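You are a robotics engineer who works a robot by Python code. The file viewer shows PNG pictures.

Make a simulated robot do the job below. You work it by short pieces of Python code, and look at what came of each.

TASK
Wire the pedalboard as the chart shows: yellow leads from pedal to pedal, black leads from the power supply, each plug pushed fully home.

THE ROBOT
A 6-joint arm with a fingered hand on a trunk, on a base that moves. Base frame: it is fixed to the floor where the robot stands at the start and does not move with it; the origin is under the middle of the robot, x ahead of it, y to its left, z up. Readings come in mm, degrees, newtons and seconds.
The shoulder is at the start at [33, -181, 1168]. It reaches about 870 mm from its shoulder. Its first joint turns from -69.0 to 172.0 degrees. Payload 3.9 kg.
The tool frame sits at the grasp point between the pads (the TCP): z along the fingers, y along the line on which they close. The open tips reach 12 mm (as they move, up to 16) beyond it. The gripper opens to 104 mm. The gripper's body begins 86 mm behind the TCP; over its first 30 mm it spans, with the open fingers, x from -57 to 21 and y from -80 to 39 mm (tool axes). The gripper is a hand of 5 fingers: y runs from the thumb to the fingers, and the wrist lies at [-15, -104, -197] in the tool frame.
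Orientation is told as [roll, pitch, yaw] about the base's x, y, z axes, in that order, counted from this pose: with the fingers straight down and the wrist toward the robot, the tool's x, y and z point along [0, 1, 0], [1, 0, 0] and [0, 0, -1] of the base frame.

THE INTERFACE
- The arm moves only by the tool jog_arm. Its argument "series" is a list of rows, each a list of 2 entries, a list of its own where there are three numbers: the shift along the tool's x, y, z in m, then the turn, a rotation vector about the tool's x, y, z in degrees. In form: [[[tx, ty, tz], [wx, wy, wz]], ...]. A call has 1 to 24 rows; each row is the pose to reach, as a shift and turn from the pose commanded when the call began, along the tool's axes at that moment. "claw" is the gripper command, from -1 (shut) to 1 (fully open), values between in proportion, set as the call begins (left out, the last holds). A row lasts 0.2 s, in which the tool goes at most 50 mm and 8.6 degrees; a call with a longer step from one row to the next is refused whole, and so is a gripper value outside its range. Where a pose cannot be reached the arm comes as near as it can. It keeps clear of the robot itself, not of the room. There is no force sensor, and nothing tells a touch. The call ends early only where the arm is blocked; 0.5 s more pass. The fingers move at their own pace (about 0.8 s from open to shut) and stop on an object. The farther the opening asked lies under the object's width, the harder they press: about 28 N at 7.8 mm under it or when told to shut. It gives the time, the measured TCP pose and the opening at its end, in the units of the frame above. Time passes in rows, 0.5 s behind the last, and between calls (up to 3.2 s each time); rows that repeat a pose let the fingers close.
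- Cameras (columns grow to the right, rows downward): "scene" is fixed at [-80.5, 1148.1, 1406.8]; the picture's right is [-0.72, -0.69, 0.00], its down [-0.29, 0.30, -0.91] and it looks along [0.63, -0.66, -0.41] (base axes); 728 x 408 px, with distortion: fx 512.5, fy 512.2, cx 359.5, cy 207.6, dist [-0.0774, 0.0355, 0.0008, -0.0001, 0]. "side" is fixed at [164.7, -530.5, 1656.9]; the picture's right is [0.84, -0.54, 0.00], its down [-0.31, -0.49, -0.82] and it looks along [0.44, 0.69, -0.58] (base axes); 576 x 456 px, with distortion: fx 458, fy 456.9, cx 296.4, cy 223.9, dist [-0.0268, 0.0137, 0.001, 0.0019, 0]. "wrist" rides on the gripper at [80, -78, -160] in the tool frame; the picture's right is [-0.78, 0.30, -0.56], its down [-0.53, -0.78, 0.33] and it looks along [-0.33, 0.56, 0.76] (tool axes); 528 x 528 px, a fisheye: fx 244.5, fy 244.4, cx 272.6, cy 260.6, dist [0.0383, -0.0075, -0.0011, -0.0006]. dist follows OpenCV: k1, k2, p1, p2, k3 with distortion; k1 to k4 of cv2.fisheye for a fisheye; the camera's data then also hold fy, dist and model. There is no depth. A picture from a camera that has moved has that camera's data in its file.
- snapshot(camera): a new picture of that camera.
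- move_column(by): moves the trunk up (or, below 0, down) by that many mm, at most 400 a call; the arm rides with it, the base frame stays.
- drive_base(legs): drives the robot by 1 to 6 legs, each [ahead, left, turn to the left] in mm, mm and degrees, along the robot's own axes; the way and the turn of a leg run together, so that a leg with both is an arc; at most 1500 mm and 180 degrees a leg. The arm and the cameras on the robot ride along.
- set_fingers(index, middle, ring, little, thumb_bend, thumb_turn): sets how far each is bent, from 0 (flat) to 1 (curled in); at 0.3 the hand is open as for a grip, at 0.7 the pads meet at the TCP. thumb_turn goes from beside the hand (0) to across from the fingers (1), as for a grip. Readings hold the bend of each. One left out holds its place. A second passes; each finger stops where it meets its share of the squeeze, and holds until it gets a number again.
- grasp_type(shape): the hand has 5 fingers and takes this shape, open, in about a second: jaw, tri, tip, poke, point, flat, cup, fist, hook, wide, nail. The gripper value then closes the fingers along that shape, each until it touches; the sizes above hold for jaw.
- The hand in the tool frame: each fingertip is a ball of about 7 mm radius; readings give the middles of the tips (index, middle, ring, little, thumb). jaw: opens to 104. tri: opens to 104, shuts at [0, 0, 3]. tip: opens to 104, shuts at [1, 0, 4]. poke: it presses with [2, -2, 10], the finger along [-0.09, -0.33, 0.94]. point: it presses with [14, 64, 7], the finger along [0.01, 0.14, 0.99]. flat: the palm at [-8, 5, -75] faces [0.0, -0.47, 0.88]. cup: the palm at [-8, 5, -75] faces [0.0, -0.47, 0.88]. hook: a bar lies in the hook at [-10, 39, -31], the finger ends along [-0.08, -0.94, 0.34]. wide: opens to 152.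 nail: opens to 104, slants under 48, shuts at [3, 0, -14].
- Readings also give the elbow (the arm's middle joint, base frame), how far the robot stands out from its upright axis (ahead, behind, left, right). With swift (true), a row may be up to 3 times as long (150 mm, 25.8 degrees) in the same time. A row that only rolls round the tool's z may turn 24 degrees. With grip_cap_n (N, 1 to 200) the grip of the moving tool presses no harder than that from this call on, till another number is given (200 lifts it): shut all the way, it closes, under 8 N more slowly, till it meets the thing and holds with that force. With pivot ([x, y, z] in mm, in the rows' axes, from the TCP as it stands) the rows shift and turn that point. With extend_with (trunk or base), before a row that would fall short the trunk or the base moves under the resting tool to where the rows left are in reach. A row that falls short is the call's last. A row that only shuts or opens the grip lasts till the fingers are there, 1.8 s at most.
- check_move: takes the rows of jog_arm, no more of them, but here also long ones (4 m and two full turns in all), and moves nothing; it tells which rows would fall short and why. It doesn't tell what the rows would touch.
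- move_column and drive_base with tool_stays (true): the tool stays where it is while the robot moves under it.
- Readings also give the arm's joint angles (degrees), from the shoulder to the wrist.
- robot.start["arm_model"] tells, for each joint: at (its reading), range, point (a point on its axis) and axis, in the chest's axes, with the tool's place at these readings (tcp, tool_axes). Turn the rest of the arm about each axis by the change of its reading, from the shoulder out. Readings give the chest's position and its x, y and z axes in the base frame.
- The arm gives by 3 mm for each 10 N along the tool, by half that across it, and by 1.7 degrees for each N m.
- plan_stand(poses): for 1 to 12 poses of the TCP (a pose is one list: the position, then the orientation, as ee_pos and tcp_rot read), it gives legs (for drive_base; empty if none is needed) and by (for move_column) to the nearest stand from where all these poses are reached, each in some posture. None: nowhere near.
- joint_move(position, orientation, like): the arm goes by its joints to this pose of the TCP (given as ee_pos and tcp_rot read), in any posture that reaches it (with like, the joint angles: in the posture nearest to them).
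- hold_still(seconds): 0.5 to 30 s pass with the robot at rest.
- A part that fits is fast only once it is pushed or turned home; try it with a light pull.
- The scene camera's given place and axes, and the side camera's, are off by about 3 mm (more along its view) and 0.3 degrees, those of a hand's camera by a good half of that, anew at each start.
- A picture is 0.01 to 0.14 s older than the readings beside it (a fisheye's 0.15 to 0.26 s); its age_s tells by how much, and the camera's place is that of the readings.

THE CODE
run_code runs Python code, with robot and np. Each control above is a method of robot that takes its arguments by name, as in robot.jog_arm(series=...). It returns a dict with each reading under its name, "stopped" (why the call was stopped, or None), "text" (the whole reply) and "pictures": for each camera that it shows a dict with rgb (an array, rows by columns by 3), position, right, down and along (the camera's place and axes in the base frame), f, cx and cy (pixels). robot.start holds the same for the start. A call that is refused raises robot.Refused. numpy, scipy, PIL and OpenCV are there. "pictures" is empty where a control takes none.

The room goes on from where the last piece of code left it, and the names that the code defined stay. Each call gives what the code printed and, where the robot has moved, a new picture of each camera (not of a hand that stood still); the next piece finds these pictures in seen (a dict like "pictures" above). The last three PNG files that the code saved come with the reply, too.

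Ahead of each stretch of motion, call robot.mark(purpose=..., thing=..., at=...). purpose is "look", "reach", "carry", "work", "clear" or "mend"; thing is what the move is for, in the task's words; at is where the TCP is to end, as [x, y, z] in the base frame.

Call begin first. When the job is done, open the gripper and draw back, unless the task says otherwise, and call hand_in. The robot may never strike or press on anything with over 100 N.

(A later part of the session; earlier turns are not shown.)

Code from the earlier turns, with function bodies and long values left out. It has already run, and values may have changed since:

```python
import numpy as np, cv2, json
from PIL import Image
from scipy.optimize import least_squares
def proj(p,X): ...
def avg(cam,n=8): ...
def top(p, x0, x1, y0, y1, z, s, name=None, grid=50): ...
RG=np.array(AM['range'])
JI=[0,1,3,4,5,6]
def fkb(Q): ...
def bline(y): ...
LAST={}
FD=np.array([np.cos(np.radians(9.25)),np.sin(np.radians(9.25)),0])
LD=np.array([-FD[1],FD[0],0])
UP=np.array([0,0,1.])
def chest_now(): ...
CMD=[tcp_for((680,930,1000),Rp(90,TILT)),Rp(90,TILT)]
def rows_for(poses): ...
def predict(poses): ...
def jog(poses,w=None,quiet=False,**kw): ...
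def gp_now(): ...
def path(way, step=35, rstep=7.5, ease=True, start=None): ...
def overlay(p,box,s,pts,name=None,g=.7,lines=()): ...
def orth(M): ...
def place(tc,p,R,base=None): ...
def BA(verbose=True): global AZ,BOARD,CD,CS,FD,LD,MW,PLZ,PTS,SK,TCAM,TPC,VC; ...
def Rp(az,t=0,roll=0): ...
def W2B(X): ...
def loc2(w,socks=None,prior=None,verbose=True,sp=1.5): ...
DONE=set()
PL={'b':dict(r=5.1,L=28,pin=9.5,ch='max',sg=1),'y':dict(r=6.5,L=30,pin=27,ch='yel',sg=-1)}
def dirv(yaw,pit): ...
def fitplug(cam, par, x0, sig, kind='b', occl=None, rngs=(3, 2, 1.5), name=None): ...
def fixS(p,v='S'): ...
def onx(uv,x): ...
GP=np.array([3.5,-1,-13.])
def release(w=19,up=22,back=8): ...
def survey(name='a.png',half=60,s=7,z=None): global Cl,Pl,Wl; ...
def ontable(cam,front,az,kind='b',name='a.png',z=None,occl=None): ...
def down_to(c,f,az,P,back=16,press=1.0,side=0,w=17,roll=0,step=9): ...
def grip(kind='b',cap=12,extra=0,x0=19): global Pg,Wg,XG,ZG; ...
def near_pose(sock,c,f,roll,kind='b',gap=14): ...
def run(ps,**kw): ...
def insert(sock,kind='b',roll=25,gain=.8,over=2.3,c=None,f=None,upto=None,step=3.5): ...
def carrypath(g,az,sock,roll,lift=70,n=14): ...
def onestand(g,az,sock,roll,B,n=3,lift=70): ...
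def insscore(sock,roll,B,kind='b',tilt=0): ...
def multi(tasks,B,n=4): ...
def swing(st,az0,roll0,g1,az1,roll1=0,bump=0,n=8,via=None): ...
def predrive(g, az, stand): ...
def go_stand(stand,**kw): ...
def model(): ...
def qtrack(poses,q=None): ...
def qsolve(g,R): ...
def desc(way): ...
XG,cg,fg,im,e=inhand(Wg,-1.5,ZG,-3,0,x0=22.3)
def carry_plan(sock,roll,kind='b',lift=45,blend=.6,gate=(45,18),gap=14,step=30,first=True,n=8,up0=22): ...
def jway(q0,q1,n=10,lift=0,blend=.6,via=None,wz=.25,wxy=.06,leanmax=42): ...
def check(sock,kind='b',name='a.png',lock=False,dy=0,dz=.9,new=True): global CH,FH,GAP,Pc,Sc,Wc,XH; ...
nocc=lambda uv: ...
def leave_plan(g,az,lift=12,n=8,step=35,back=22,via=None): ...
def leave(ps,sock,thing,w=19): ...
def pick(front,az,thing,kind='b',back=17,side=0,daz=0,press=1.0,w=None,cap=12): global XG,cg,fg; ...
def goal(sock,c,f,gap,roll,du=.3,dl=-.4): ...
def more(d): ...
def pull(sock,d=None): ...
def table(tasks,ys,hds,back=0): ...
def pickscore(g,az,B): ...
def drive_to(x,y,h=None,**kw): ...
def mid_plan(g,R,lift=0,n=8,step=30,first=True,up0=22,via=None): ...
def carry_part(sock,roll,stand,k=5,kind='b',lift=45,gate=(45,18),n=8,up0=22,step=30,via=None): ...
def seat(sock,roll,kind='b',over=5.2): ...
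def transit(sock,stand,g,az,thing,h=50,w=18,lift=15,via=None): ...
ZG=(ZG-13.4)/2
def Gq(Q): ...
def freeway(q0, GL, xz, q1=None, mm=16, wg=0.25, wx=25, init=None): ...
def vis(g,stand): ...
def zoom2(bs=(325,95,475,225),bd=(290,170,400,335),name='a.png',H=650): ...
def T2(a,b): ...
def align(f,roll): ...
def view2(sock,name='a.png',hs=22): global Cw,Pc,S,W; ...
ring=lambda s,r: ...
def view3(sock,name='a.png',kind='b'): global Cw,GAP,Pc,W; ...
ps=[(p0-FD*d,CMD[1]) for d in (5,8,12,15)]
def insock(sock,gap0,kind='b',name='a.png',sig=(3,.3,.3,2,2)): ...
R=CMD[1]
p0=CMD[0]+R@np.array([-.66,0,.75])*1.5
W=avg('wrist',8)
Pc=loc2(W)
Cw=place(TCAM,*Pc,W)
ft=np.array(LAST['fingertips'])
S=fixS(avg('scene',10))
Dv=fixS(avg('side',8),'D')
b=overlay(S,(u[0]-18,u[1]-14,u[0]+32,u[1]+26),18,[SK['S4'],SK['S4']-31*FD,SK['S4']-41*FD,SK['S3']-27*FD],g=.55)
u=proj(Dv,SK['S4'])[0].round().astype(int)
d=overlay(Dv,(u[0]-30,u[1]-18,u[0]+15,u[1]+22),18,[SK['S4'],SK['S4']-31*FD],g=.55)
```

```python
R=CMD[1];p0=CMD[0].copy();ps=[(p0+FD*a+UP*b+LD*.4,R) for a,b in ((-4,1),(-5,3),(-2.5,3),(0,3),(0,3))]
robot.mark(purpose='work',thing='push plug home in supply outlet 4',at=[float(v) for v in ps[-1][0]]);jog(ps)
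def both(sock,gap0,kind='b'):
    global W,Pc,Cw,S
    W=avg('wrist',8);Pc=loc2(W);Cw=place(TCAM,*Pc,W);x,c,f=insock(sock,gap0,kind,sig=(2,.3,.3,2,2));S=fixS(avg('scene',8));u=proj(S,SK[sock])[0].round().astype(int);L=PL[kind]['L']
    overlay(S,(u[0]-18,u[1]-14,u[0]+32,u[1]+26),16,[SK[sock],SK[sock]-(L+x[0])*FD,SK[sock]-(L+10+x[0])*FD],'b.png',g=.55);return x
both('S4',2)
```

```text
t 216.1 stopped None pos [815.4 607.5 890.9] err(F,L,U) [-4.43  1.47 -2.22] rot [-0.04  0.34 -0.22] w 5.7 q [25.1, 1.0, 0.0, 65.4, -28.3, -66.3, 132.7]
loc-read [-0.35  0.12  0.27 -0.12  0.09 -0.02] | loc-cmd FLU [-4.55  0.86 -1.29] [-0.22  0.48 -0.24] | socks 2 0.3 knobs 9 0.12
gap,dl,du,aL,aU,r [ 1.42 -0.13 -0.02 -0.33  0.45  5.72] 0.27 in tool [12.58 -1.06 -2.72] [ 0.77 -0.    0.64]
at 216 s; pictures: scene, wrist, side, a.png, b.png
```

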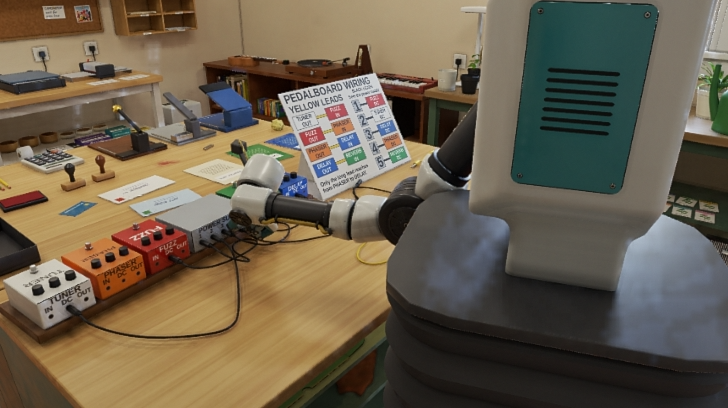

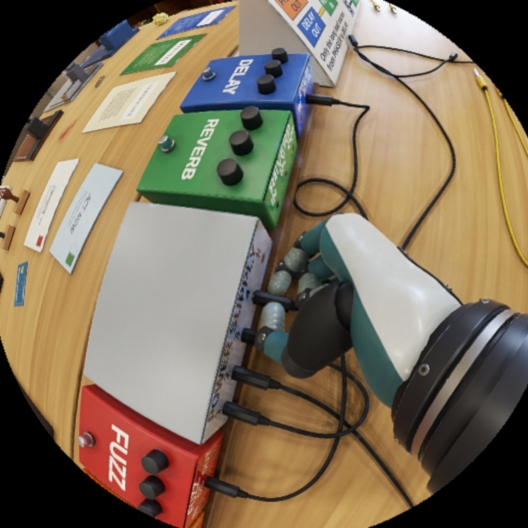

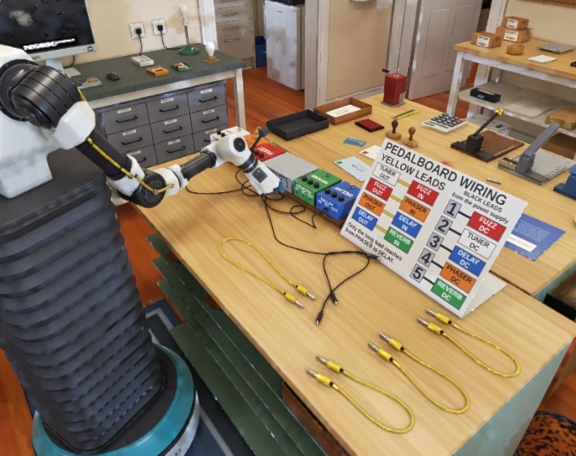

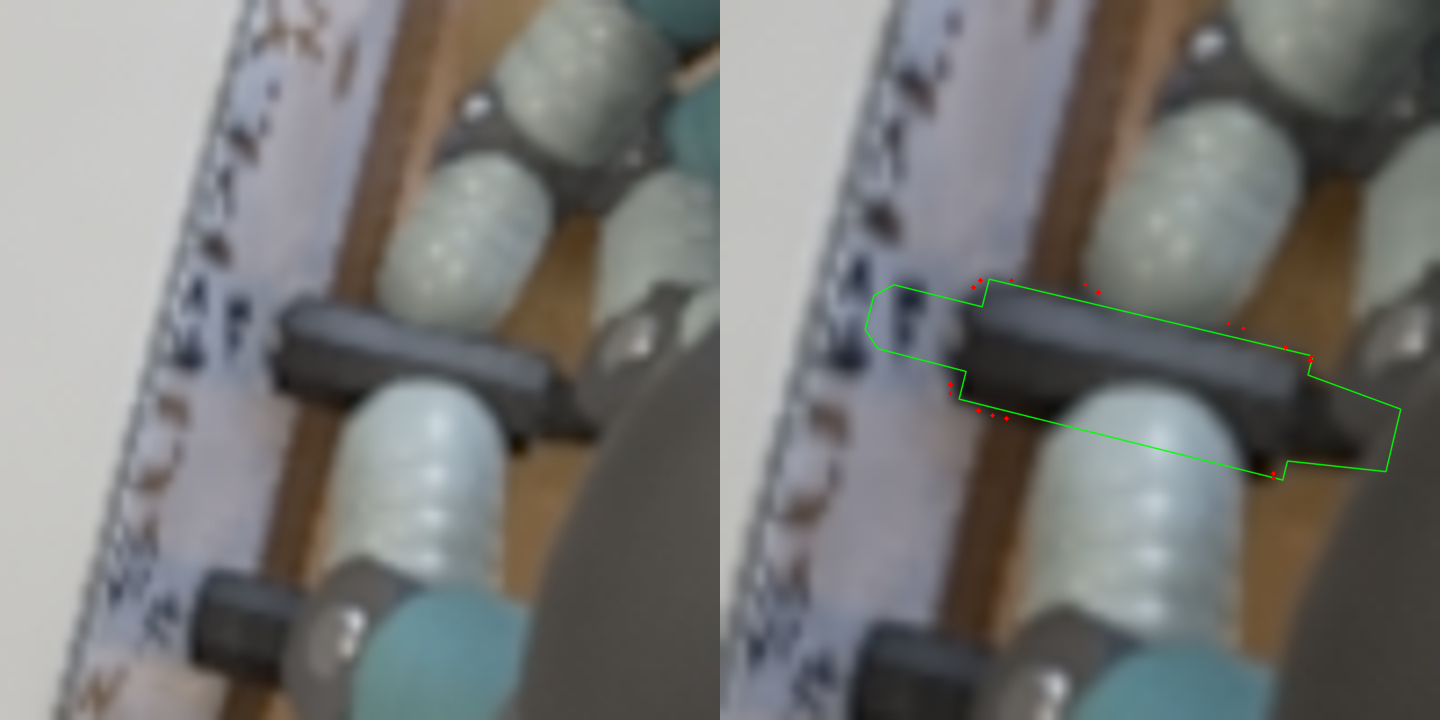

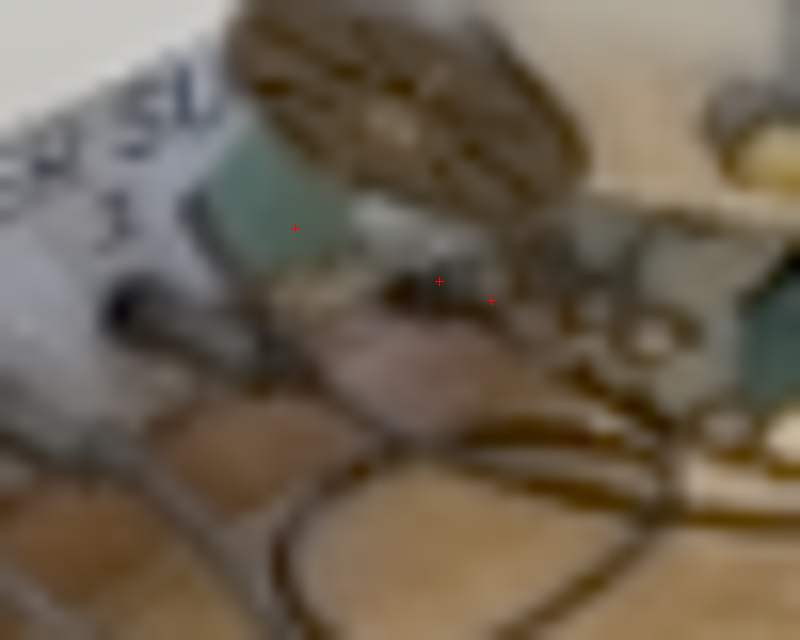

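```python
R=CMD[1];p0=CMD[0].copy();ps=[(p0+FD*a+UP*b,R) for a,b in ((.5,.9),(3,.9),(3,.9))];jog(ps)
both('S4',.7)
for s_ in ('S2','S1'): insock(s_,0.3,name='c.png',sig=(2,.3,.3,2,2))
```

```text
t 216.8 stopped None pos [816.3 606.  891.6] err(F,L,U) [-6.78 -0.16 -2.42] rot [-0.06  0.43 -0.28] w 5.9 q [25.5, 1.0, 0.0, 64.7, -28.2, -66.2, 132.7]
loc-read [ 0.74  0.97  0.24 -0.13 -0.05  0.04] | loc-cmd FLU [-6.18  0.77 -2.  ] [-0.2   0.41 -0.23] | socks 2 0.13 knobs 9 0.11
gap,dl,du,aL,aU,r [-0.25 -0.04 -0.06  1.51  2.65  5.75] 0.18 in tool [12.64 -1.15 -2.31] [ 0.78 -0.05  0.62]
gap,dl,du,aL,aU,r [ 0.01 -0.04  0.02 -0.8   0.16  5.58] 0.12 in tool [ -2.69 -56.49  15.02] [0.77 0.01 0.64]
gap,dl,du,aL,aU,r [-0.2   0.24  0.16 -0.78 -0.58  5.52] 0.11 in tool [-10.11 -84.47  23.93] [0.76 0.01 0.65]
at 217 s; pictures: scene, wrist, side, a.png, b.png, c.png
```

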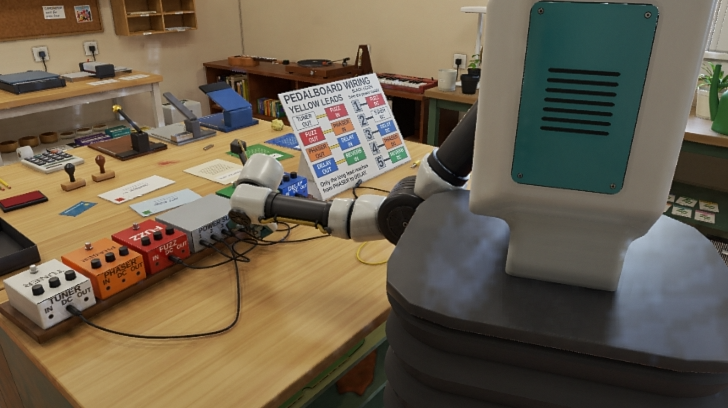

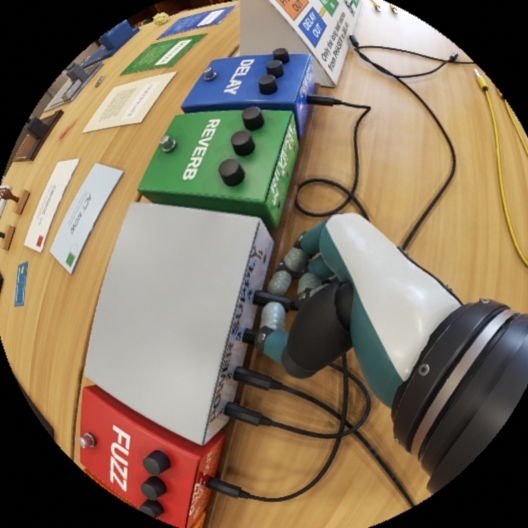

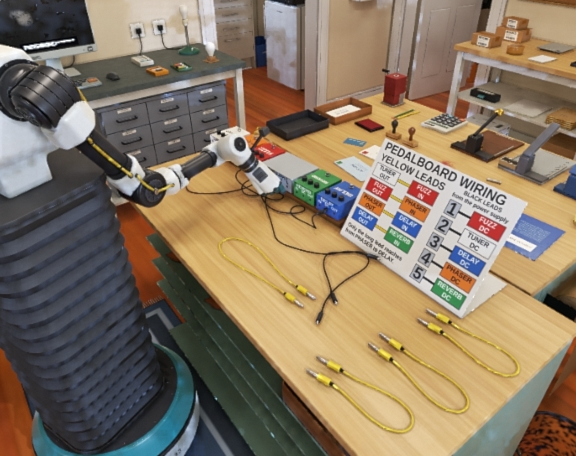

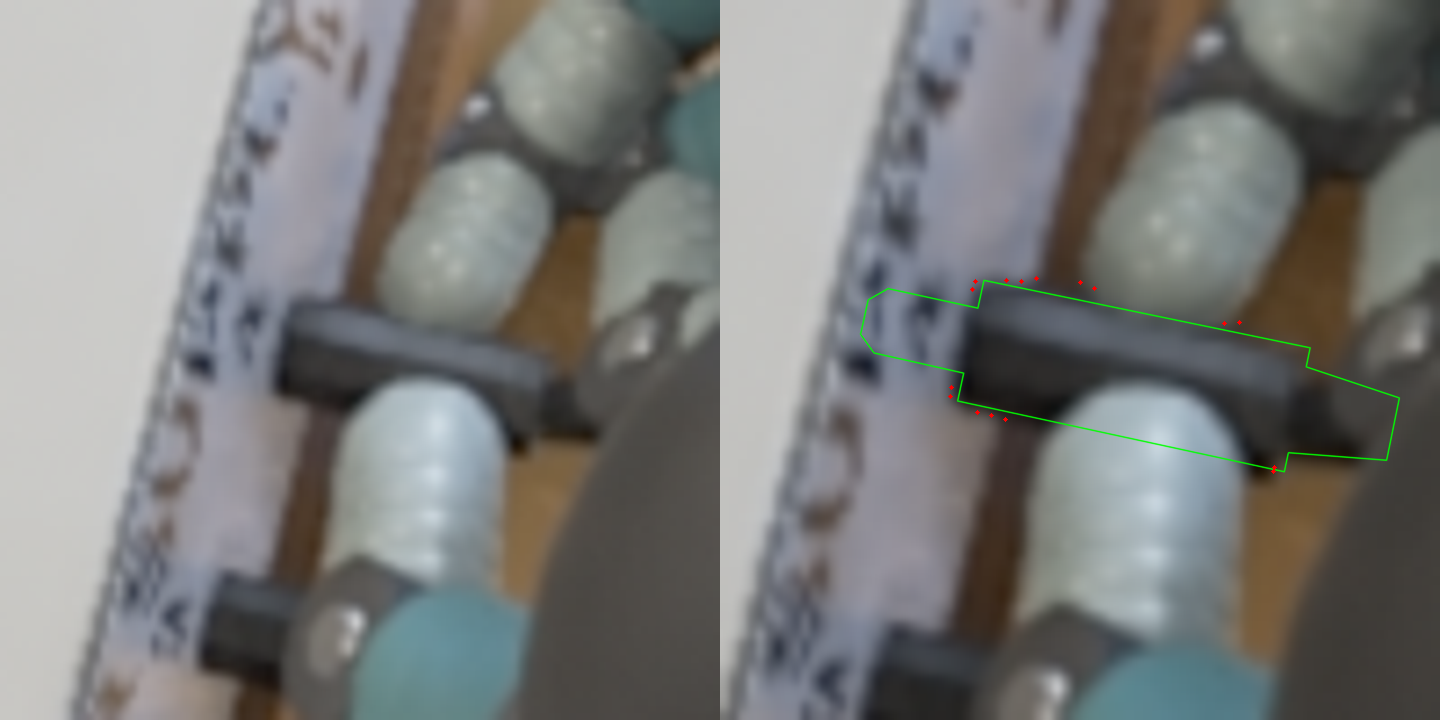

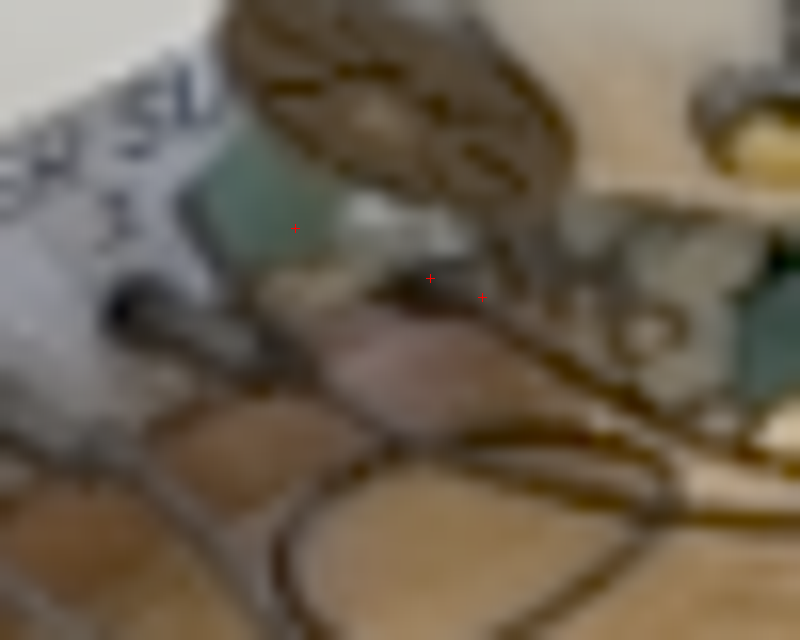

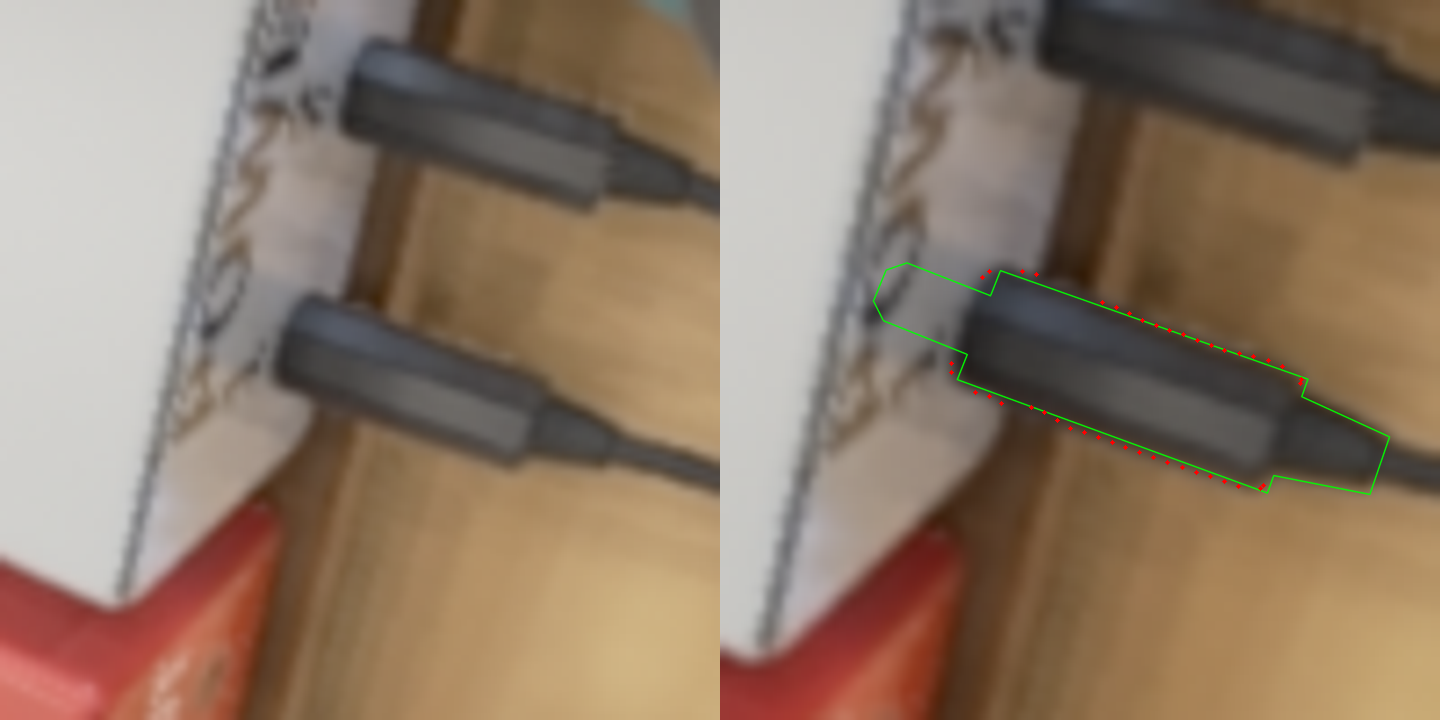

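```python
p0=CMD[0].copy();ps=[(p0-FD*a-UP*b,CMD[1]) for a,b in ((4,.8),(7.4,1.5))]
robot.mark(purpose='work',thing='light pull on plug in supply outlet 4',at=[float(v) for v in ps[-1][0]]);jog(ps)
x=both('S4',.5)
Dv=fixS(avg('side',6),'D');top(Dv,560,900,-60,420,864,2.5,'c.png',grid=20)
```

```text
t 217.7 stopped None pos [815.6 608.3 892.8] err(F,L,U) [0.3  2.23 0.28] rot [-0.23  0.22 -0.16] w 5.2 q [24.8, 0.9, 0.0, 66.1, -28.4, -66.4, 132.6]
loc-read [-0.2  -0.32 -0.53 -0.08 -0.05 -0.03] | loc-cmd FLU [0.91 0.77 0.  ] [-0.18  0.21 -0.17] | socks 2 0.2 knobs 9 0.09
gap,dl,du,aL,aU,r [-0.11 -0.02 -0.03  1.9   0.79  5.75] 0.17 in tool [12.49 -0.94 -1.82] [ 0.76 -0.04  0.65]
at 218 s; pictures: scene, wrist, side, a.png, b.png, c.png
```

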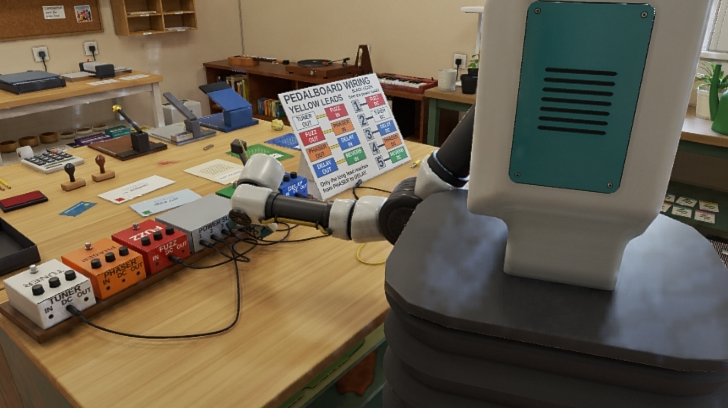

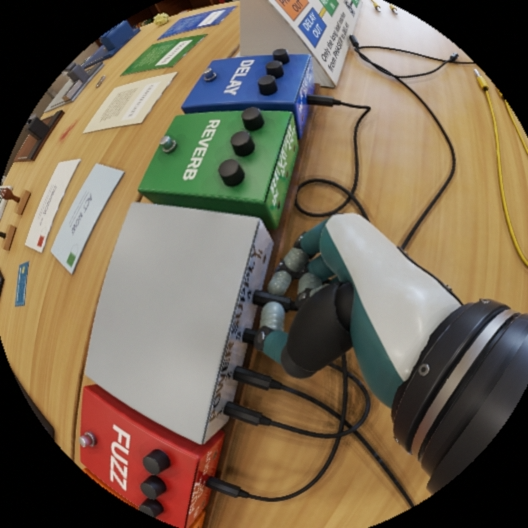

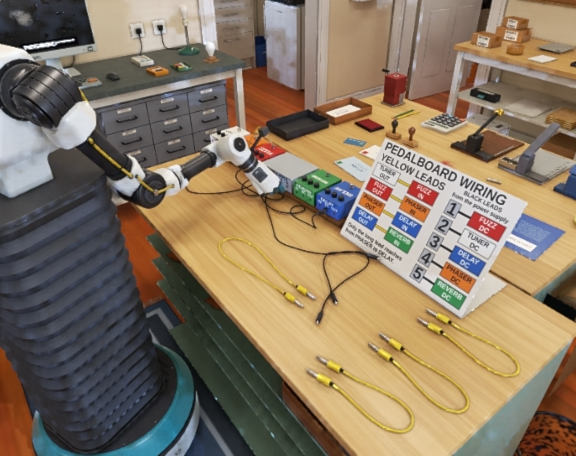

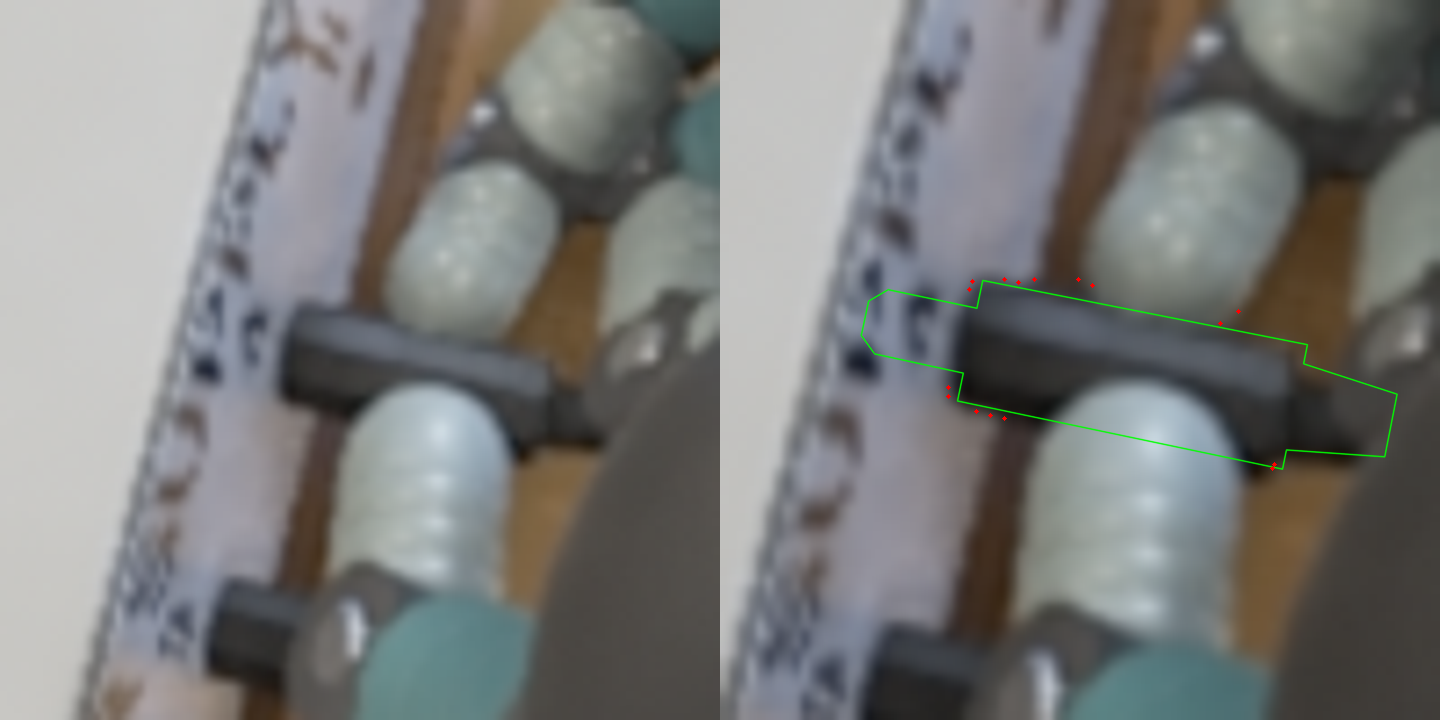

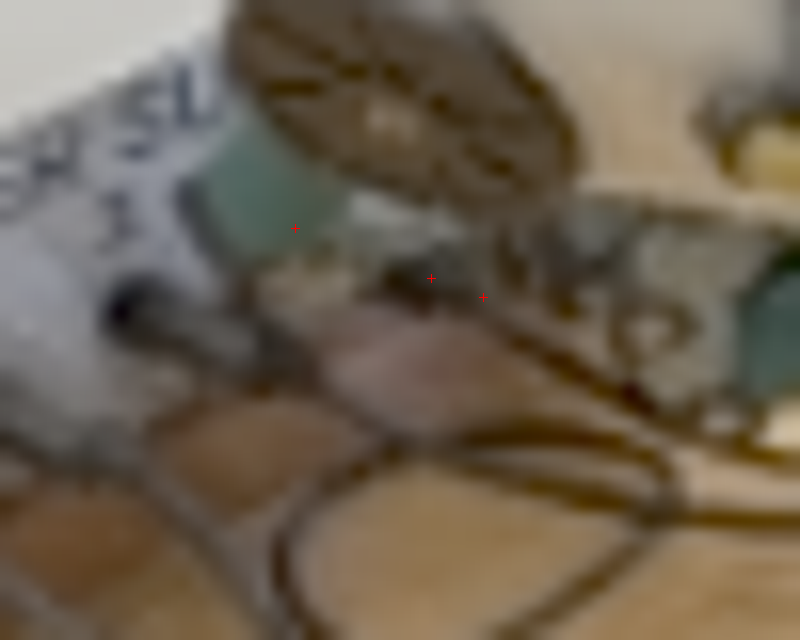

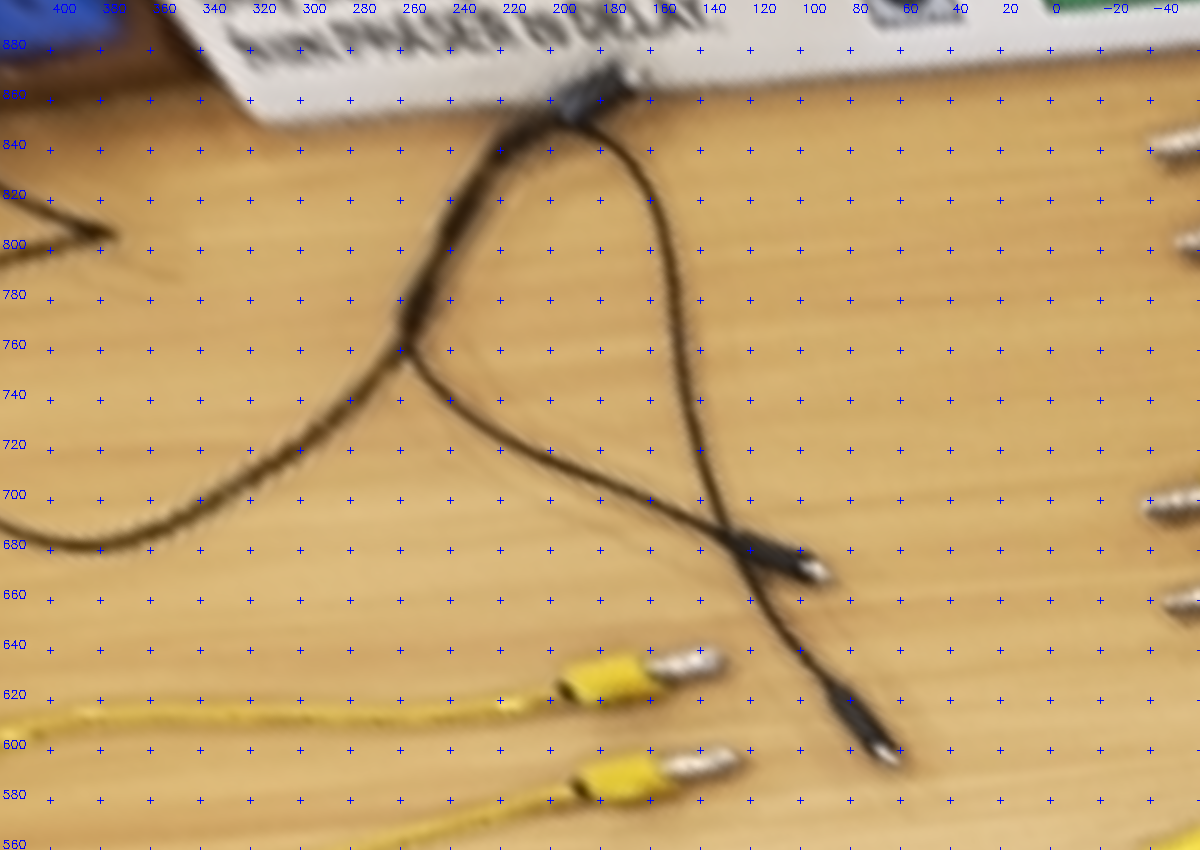

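```python
DONE.add('S4')
c,f,az=ontable(Dv,(604,70),226,occl=nocc,name='a.png')
table([((614,82,PLZ),226),((745,-195,1030),240),((745,-195,1030),210),((745,-290,1040),210)],[-150,-100,-50,0,50,100,150,200,250],[25,30,35,40,45,50,55,60])
table([('R_dc',25),('R_dc',15),('S5',27)],[450,500,550,600,650,700,750],[25,30,35,40,45,50,55,60])
```

```text
on table [598.81  64.81 218.84   5.45] 0.06
      25 30 35 40 45 50 55 60 |  25 30 35 40 45 50 55 60 |  25 30 35 40 45 50 55 60 |  25 30 35 40 45 50 55 60
-150   1  6  7  7  8 10 14 20 |   .  .  .  .  6  8  .  . |   .  0 10 22  .  .  .  . |   .  8 17  .  .  .  .  .
-100   4  3  3  4  7 11 18 27 |   .  .  .  . 14  .  .  . |   .  3 16 12  .  .  .  . |   . 11  8  .  .  .  .  .
 -50   .  .  1  4  9 16 25 30 |   .  .  .  3  .  .  .  . |   .  7 20  .  .  .  .  . |   . 12  .  .  .  .  .  .
   0   .  .  1  6 14 24 30 21 |   .  .  .  7  .  .  .  . |   .  9 13  .  .  .  .  . |   . 10  .  .  .  .  .  .
  50   .  .  3 11 22 29 20  3 |   .  .  .  7  .  .  .  . |   .  9  7  .  .  .  .  . |   .  5  .  .  .  .  .  .
 100   .  1  9 19 29 19  2  . |   .  .  .  0  .  .  .  . |   .  6  3  .  .  .  .  . |   .  .  7  .  .  .  .  .
 150   .  5 15 26 20  3  .  . |   .  .  .  3  .  .  .  . |   .  1  7  .  .  .  .  . |   .  .  .  .  .  .  .  .
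 200   1 11 21 22  8  .  .  . |   .  .  .  .  .  .  .  . |   .  .  2  0  .  .  .  . |   .  .  .  .  .  .  .  .
 250   5 15 24 13  .  .  .  . |   .  .  .  .  .  .  .  . |   .  .  .  .  .  .  .  . |   .  .  .  .  .  .  .  .
      25 30 35 40 45 50 55 60 |  25 30 35 40 45 50 55 60 |  25 30 35 40 45 50 55 60
 450   .  . 11  8  6  6  8 15 |   .  .  3  8  5  3  1  3 |   .  .  . 11  8  6  5  7
 500   . 12  9  8  7  9 15 17 |   .  . 10  7  4  3  4 10 |   .  . 11  8  6  6  7 12
 550   1 12  9  8 10 15 19  . |   . 12  9  7  5  6 11 14 |   . 12  9  7  6  8 13 21
 600   9 12 11 11 15 22  .  . |   4 12 10  8  8 12 17  . |   8 11  9  8  9 13 21  .
 650   8 13 13 16 22 12  .  . |   8 13 11 11 13 20  .  . |  13 11 10 10 13 21  8  .
 700   . 16 17 22 19  .  .  . |   6 15 14 15 21 10  .  . |  14 12 12 14 21 15  .  .
 750   .  6 15 19 12  .  .  . |   . 13 18 21 18  .  .  . |  12 14 15 20 20  .  .  .
at 218 s; pictures: a.png
```

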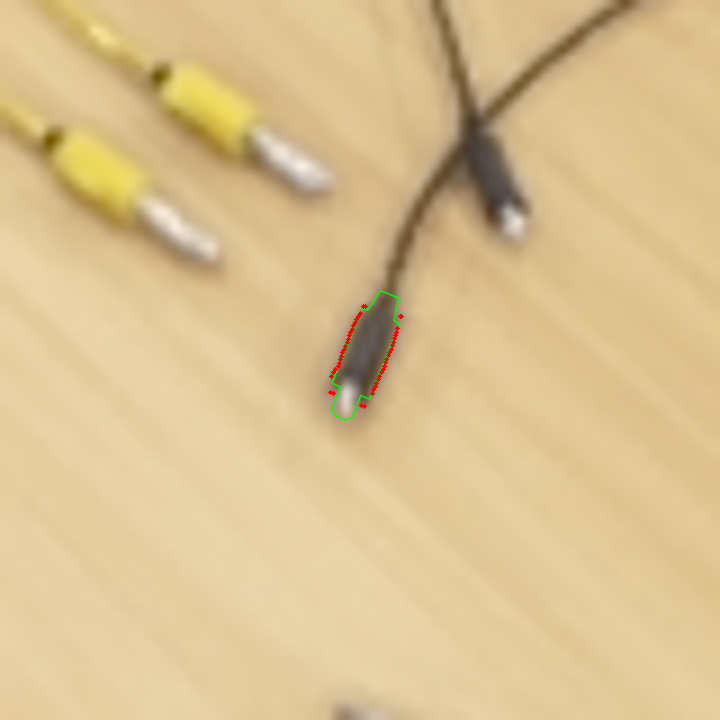

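```python
def freeway2(q0,GL,DIR,q1=None,mm=16,wg=.25,wx=20,leanmax=45):
    q,toc,tow=model();cp,cR=chest_now();o,Ro=tow(np.zeros(3),np.eye(3));GL=np.array(GL,float);n=len(GL);DIR=np.array(DIR,float)
    def G(Q):
        p,R,pts,_=fkb(Q);Rw=Ro@R;return o+p@cR.T+Rw@GP,Rw
    s=np.linspace(0,1,n+2)[1:-1,None];Q0=np.tile(q0,(n,1)) if q1 is None else q0+(q1-q0)*s
    def f(x):
        Q=Q0.copy();Q[:,JI]+=x.reshape(-1,6);g,Rw=G(Q);QA=np.vstack([q0,Q]+([] if q1 is None else [q1]))[:,JI]
        lim=np.maximum(0,mm-np.minimum(Q[:,JI]-RG[JI,0],RG[JI,1]-Q[:,JI]));ext=np.maximum(0,30-Q[:,3]);sing=np.maximum(0,25+Q[:,5]);q2=np.maximum(0,Q[:,1]-max(80,q0[1]))
        lean=np.maximum(0,np.degrees(np.arccos(np.clip(-Rw[:,2,2],-1,1)))-leanmax)
        return np.r_[np.diff(QA,axis=0).ravel()*.25,np.diff(QA,2,axis=0).ravel()*.5,((g-GL)*wg).ravel(),2*lim.ravel(),2*ext,2*sing,2*q2,lean,wx*(Rw[:,:,0]-DIR).ravel()]
    x=least_squares(f,np.zeros(n*6)).x;Q=Q0.copy();Q[:,JI]+=x.reshape(-1,6);g,Rw=G(Q);return [(a,orth(b)) for a,b in zip(g,Rw)],Q
GLS=[(630,40,925),(665,-30,975),(700,-110,1005),(735,-195,1025),(750,-290,1040)]
for st in [(bline(100),100,40),(bline(50),50,42),(bline(0),0,45),(bline(130),130,36)]:
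    gA,aA=predrive((612,75.5,PLZ+22),219,st);qA,s=qsolve(gA,Rp(aA));print(st,qA.round(0),s)
    da=aA-219;way,Q=freeway2(qA,[vis(g,st) for g in GLS],[dirv(a+da,10) for a in (225,240,255,265,270)],wx=12)
    for (g,R),q,g0 in zip(way,Q,GLS): print('   ',(g-vis(g0,st)).round(0),'az',round(np.degrees(np.arctan2(R[1,0],R[0,0]))%360-da),'lean',round(np.degrees(np.arccos(-R[2,2]))),'xz',R[2,0].round(2),q.round(0))
```

```text
(174.86400000000003, 100, 40) [ -5.  39.   0. 106.  76. -89. -77.] 26.0313419927012
    [-0. -5.  3.] az 231 lean 6 xz -0.02 [ -6.  49.   0. 110.  81. -93. -83.]
    [ 1. -1. -5.] az 242 lean 15 xz 0.05 [ -7.  62.   0. 112.  83. -97. -91.]
    [ 4.  0. -5.] az 249 lean 25 xz 0.21 [ -11.   73.    0.  108.   83.  -99. -100.]
    [ 6.  1. -7.] az 251 lean 35 xz 0.37 [ -16.   80.    0.  100.   79. -100. -109.]
    [ 10.   4. -15.] az 249 lean 43 xz 0.52 [ -21.   81.    0.   89.   73. -100. -117.]
(179.264, 50, 42) [ -1.  32.   0. 106.  69. -93. -74.] 22.438347235201633
    [-1. -5.  3.] az 230 lean 6 xz -0.05 [ -3.  43.   0. 112.  75. -95. -79.]
    [ 1. -1. -5.] az 241 lean 16 xz 0.01 [ -5.  57.   0. 115.  79. -97. -85.]
    [ 4.  0. -5.] az 249 lean 27 xz 0.17 [-10.  70.   0. 114.  79. -99. -93.]
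    [ 6.  2. -8.] az 250 lean 36 xz 0.36 [ -16.   78.    0.  107.   77. -100. -100.]
    [ 12.   5. -19.] az 248 lean 45 xz 0.53 [ -22.   82.    0.   96.   72. -100. -107.]
(183.664, 0, 45) [  1.  27.   0. 105.  64. -94. -71.] 21.020181605642122
    [-1. -5.  3.] az 229 lean 5 xz -0.06 [ -1.  38.   0. 112.  71. -96. -75.]
    [ 1. -1. -4.] az 241 lean 15 xz -0.03 [ -3.  53.   0. 116.  76. -98. -81.]
    [ 3. -0. -5.] az 248 lean 26 xz 0.13 [ -9.  67.   0. 116.  78. -99. -87.]
    [ 6.  2. -9.] az 250 lean 36 xz 0.33 [ -15.   77.    0.  111.   77. -100.  -94.]
    [ 14.   7. -22.] az 247 lean 45 xz 0.52 [ -23.   82.    0.  101.   74. -100. -100.]
(172.224, 130, 36) [ -2.  38.   0. 104.  75. -93. -81.] 21.742795397746804
    [ 0. -5.  2.] az 231 lean 6 xz -0.04 [ -4.  48.   0. 108.  80. -96. -88.]
    [ 2. -1. -5.] az 242 lean 16 xz 0.01 [ -5.  60.   0. 110.  82. -98. -97.]
    [ 4.  0. -5.] az 250 lean 25 xz 0.15 [  -8.   71.    0.  107.   80.  -99. -107.]
    [ 3.  1. -4.] az 253 lean 33 xz 0.31 [ -12.   78.    0.   99.   76.  -99. -117.]
    [ 4.  5. -6.] az 253 lean 39 xz 0.46 [ -17.   81.    0.   88.   71.  -99. -127.]
at 218 s; pictures: none, as the robot has not moved
```

```python
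transit('supply outlet 4',(bline(100),100,40),(612,75.5,PLZ),219,'plug of the fifth black lead',h=52,lift=20)
```

```text
[549.44 505.72 918.98] 204.1
   [759. 578. 944.] FLU [-70. -47.  42.] az 16 lean 37 xz 0.51
   [736. 570. 948.] FLU [-94. -50.  47.] az 43 lean 30 xz 0.41
   [706. 563. 950.] FLU [-125.  -53.   48.] az 70 lean 23 xz 0.31
   [673. 553. 949.] FLU [-159.  -57.   47.] az 98 lean 18 xz 0.22
   [641. 541. 945.] FLU [-192.  -64.   43.] az 126 lean 16 xz 0.15
   [610. 528. 938.] FLU [-224.  -72.   36.] az 154 lean 13 xz 0.12
   [580. 515. 928.] FLU [-256.  -79.   26.] az 180 lean 9 xz 0.08
   [549. 506. 919.] FLU [-288.  -84.   17.] az 204 lean 0 xz 0.0
35 (array([ -6.,  44.,   0., 111.,  80., -88., -72.]), np.float64(23.4)) 27.143542296707437
11 (array([ -5.,  44.,   0., 111.,  80., -89., -72.]), np.float64(26.4))
t 226.9 stopped None pos [551.6 509.3 907.6] err(F,L,U) [-0.42  1.32  1.62] rot [ 0.22 -0.01  0.2 ] w 18.4 q [-5.3, 44.2, 0.0, 111.3, 80.1, -88.7, -71.5]
{'time': 231.5, 'stopped': None, 'ee_pos': [609.7, 65.6, 907.4], 'tcp_rot': [0.0, 0.1, 128.3], 'width': 18.4, 'joint angles': [-5.3, 44.1, 0.0, 111.6, 79.9, -88.7, -71.2], 'robot x, y, heading': [168.4, 97.8, 39.5]}
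cmd-read [-0.69  2.3  -0.47]
[606.88  64.95 919.93]
loc-read [0. 0. 0. 0. 0. 0.] | loc-cmd FLU [ 1.18 -2.54  0.76] [ 0.06 -0.06 -0.13] | socks 0  knobs 0
at 232 s; pictures: scene, wrist, side, a.png
```

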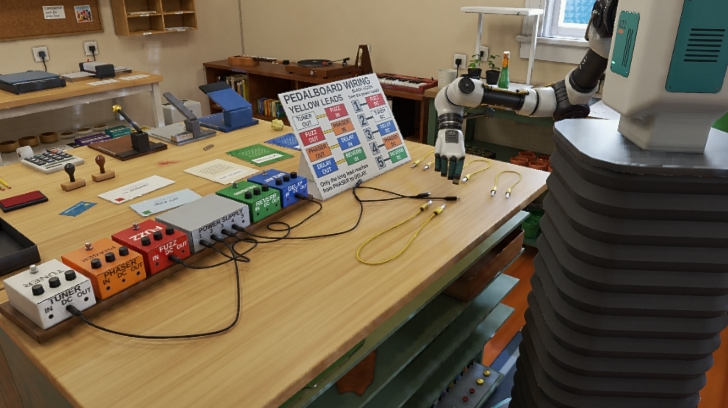

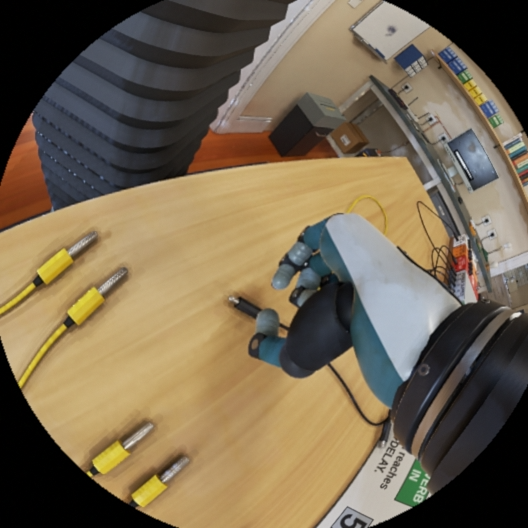

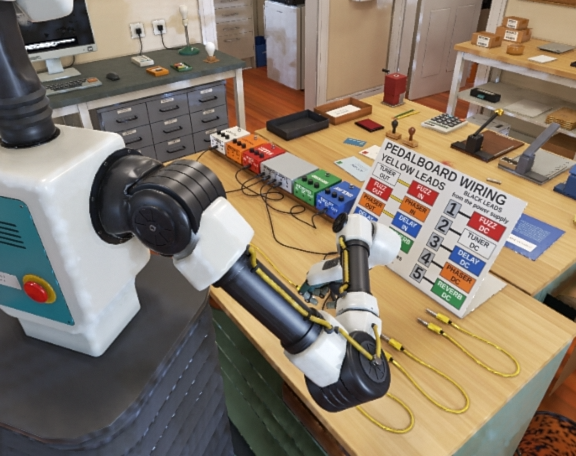

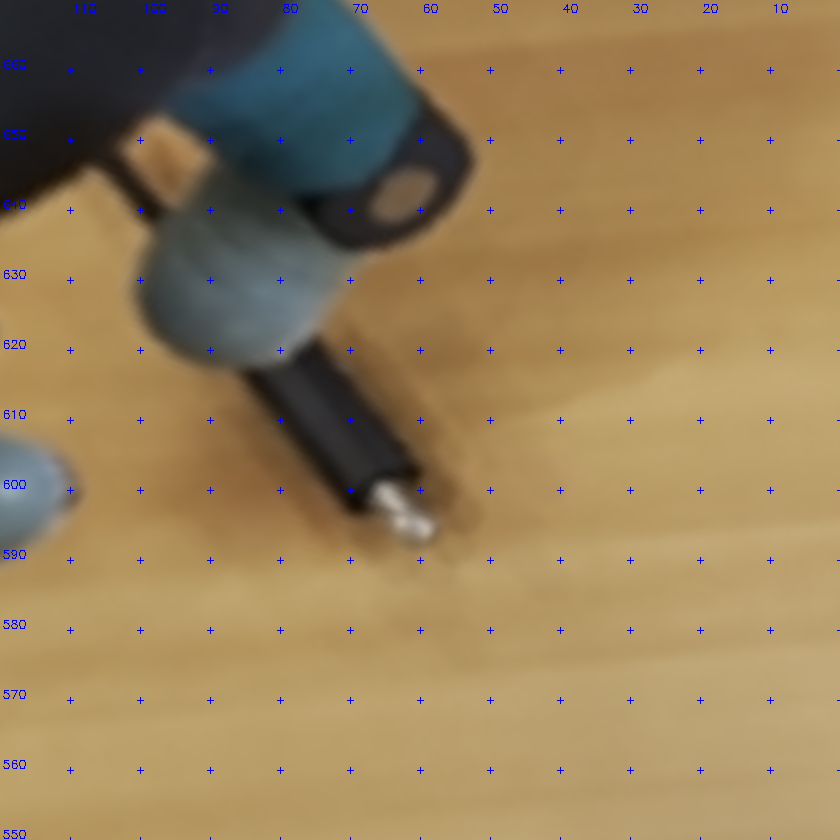

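```python
pick((599.5,65),219,'plug of the fifth black lead',back=16);ZG=(ZG-13.4)/2;print(XG,ZG)
```

```text
on table [599.93  64.83 219.03   5.63] 0.07
7 (array([ -1.,  33.,   0., 101.,  70., -93., -80.]), np.float64(21.8))
t 233.3 stopped None pos [614.7  79.  853.1] err(F,L,U) [ 1.6  -1.48  0.26] rot [ 0.14 -0.   -0.35] w 17.6 q [-1.8, 33.5, 0.0, 101.6, 70.6, -92.1, -79.9]
before closing [ 19.64  -1.31 -13.     1.95  -0.     5.56] [614.7  79.  853.1]
t 234.6 stopped None pos [615.2  78.7 852.7] err(F,L,U) [ 2.05 -1.86 -0.14] rot [ 0.14 -0.   -0.35] w 8.2 q [-1.8, 33.6, 0.0, 101.5, 70.6, -92.1, -79.9]
[[4.3, 8.9, -15.0], [3.4, -11.3, -16.0]]
loc-read [0. 0. 0. 0. 0. 0.] | loc-cmd FLU [ 2.28 -1.73  0.01] [ 0.18  0.02 -0.4 ] | socks 0  knobs 0 
in hand [ 19.65  -0.21 -14.13   0.85  -0.     5.65] 0.17
[ 19.65  -0.21 -14.13   0.85  -0.     5.65] -13.763258024645221
at 235 s; pictures: scene, wrist, side, b.png, a.png
```

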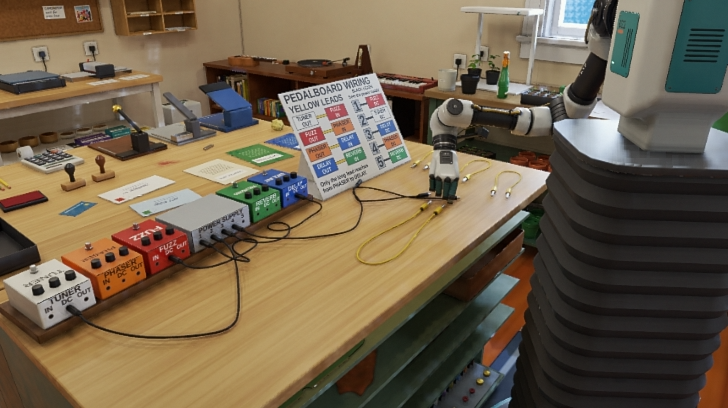

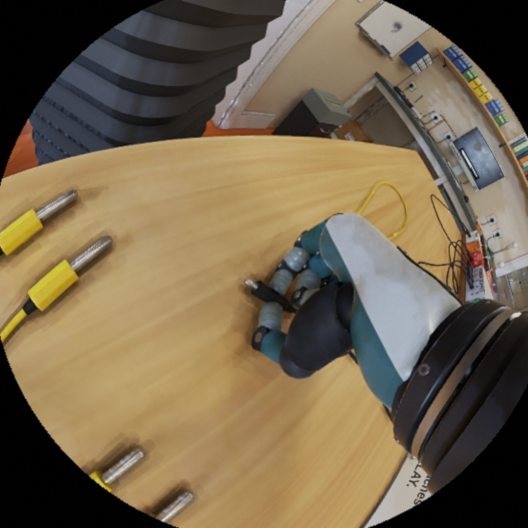

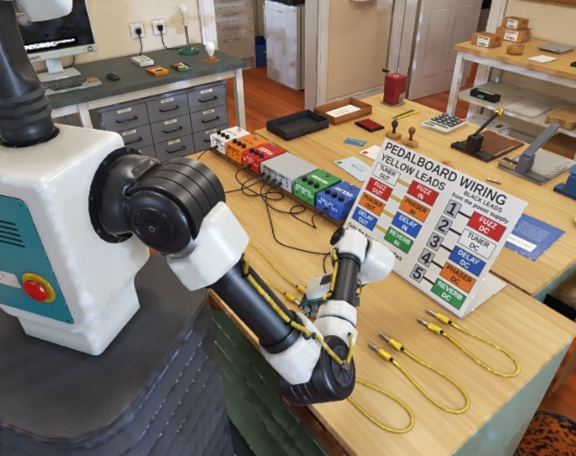

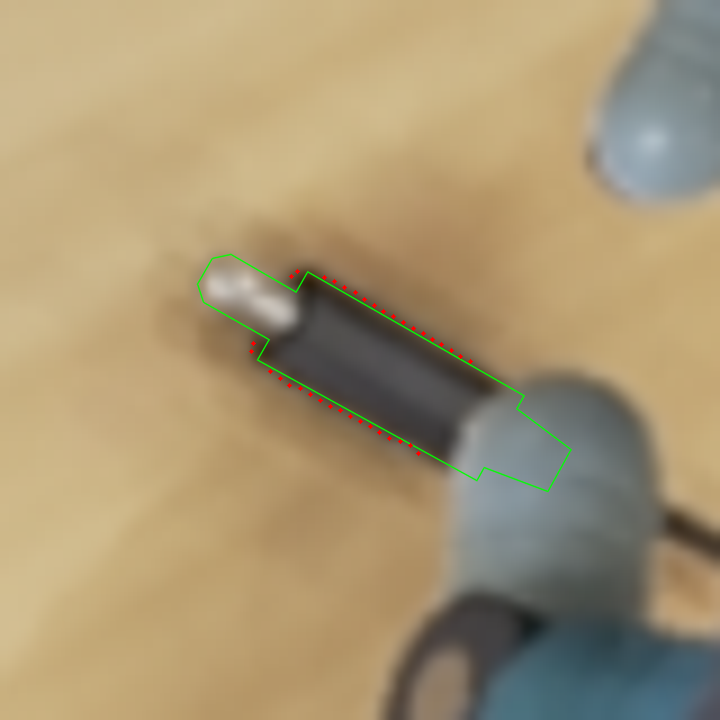

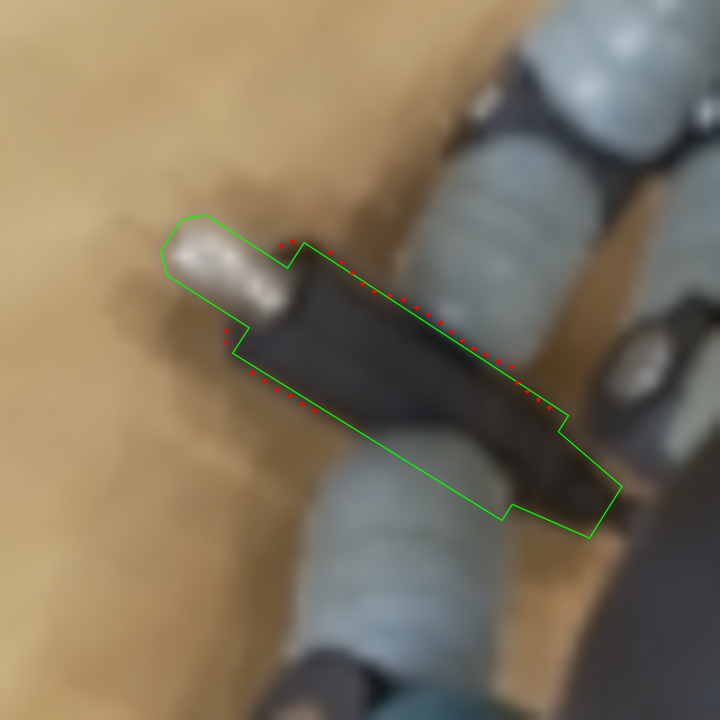

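```python
g0=gp_now();R=CMD[1];g1=g0+UP*22;ps=path([(g1,R)],step=8,ease=False);q0=qtrack(ps)[-1][0]
wayS,Q=freeway2(q0,GLS,[dirv(a,10) for a in (225,240,255,265,270)],wx=12);desc(wayS)
ps+=path(wayS[:4],step=24,rstep=8,start=(g1,R));assert predict(ps)[1]>8
robot.mark(purpose='work',thing='draw the fifth black lead off the fourth',at=[float(v) for v in ps[-1][0]])
run(ps);S=fixS(avg('scene',4));overlay(S,(215,130,515,270),5,[],'a.png',g=.75);None
```

```text
[631.  35. 927.] FLU [-283. -562.   26.] az 230 lean 7 xz -0.04
   [667. -31. 970.] FLU [-259. -633.   68.] az 242 lean 17 xz 0.02
   [ 704. -109. 1000.] FLU [-234. -716.   98.] az 249 lean 27 xz 0.18
   [ 741. -192. 1018.] FLU [-212. -804.  116.] az 250 lean 36 xz 0.35
   [ 759. -283. 1025.] FLU [-209. -897.  124.] az 248 lean 45 xz 0.52
Traceback (most recent call last):
  File "code124", line 3, in <module>
    ps+=path(wayS[:4],step=24,rstep=8,start=(g1,R));assert predict(ps)[1]>8
                                                           ^^^^^^^^^^^^^^^^
AssertionError
at 235 s; pictures: none, as the robot has not moved
```

```python
for q,s in qtrack(ps): print(q.round(0),round(s,1))
print(robot.check_move(series=rows_for(ps))['text'][:300])
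```

```text
[ -2.  34.   0. 103.  71. -93. -79.] 22.3
[ -2.  35.   0. 104.  72. -93. -78.] 22.2
[ -2.  36.   0. 106.  73. -93. -76.] 22.2
[ -2.  38.   0. 107.  74. -94. -77.] 21.5
[ -3.  42.   0. 109.  76. -95. -80.] 20.4
[ -4.  46.   0. 111.  78. -95. -82.] 20.0
[ -4.  50.   0. 111.  79. -96. -84.] 18.7
[ -4.  53.   0. 112.  79. -97. -86.] 17.7
[ -5.  57.   0. 113.  80. -98. -88.] 17.2
[ -6.  61.   0. 113.  80. -98. -90.] 17.0
[ -7.  64.   0. 113.  80. -99. -92.] 16.1
[ -8.  67.   0. 112.  80. -99. -95.] 15.6
[ -9.  70.   0. 111.  80. -99. -97.] 13.9
[-11.  73.   0. 110.  79. -99. -99.] 11.7
[ -12.   75.    0.  108.   79.  -99. -101.] 10.1
[ -13.   77.    0.  106.   78.  -99. -103.] 8.6
[ -14.   78.    0.  104.   76.  -99. -106.] 7.3
[ -15.   79.    0.  103.   76.  -99. -107.] 6.7
every row is in reach
fingertips at the last pose, as now bent (base frame): [[732.0, -192.0, 1014.0], [733.0, -166.0, 1047.0], [738.0, -148.0, 1048.0], [739.0, -135.0, 1049.0], [750.0, -193.0, 1025.0]]
at 235 s; pictures: scene, wrist, side
```

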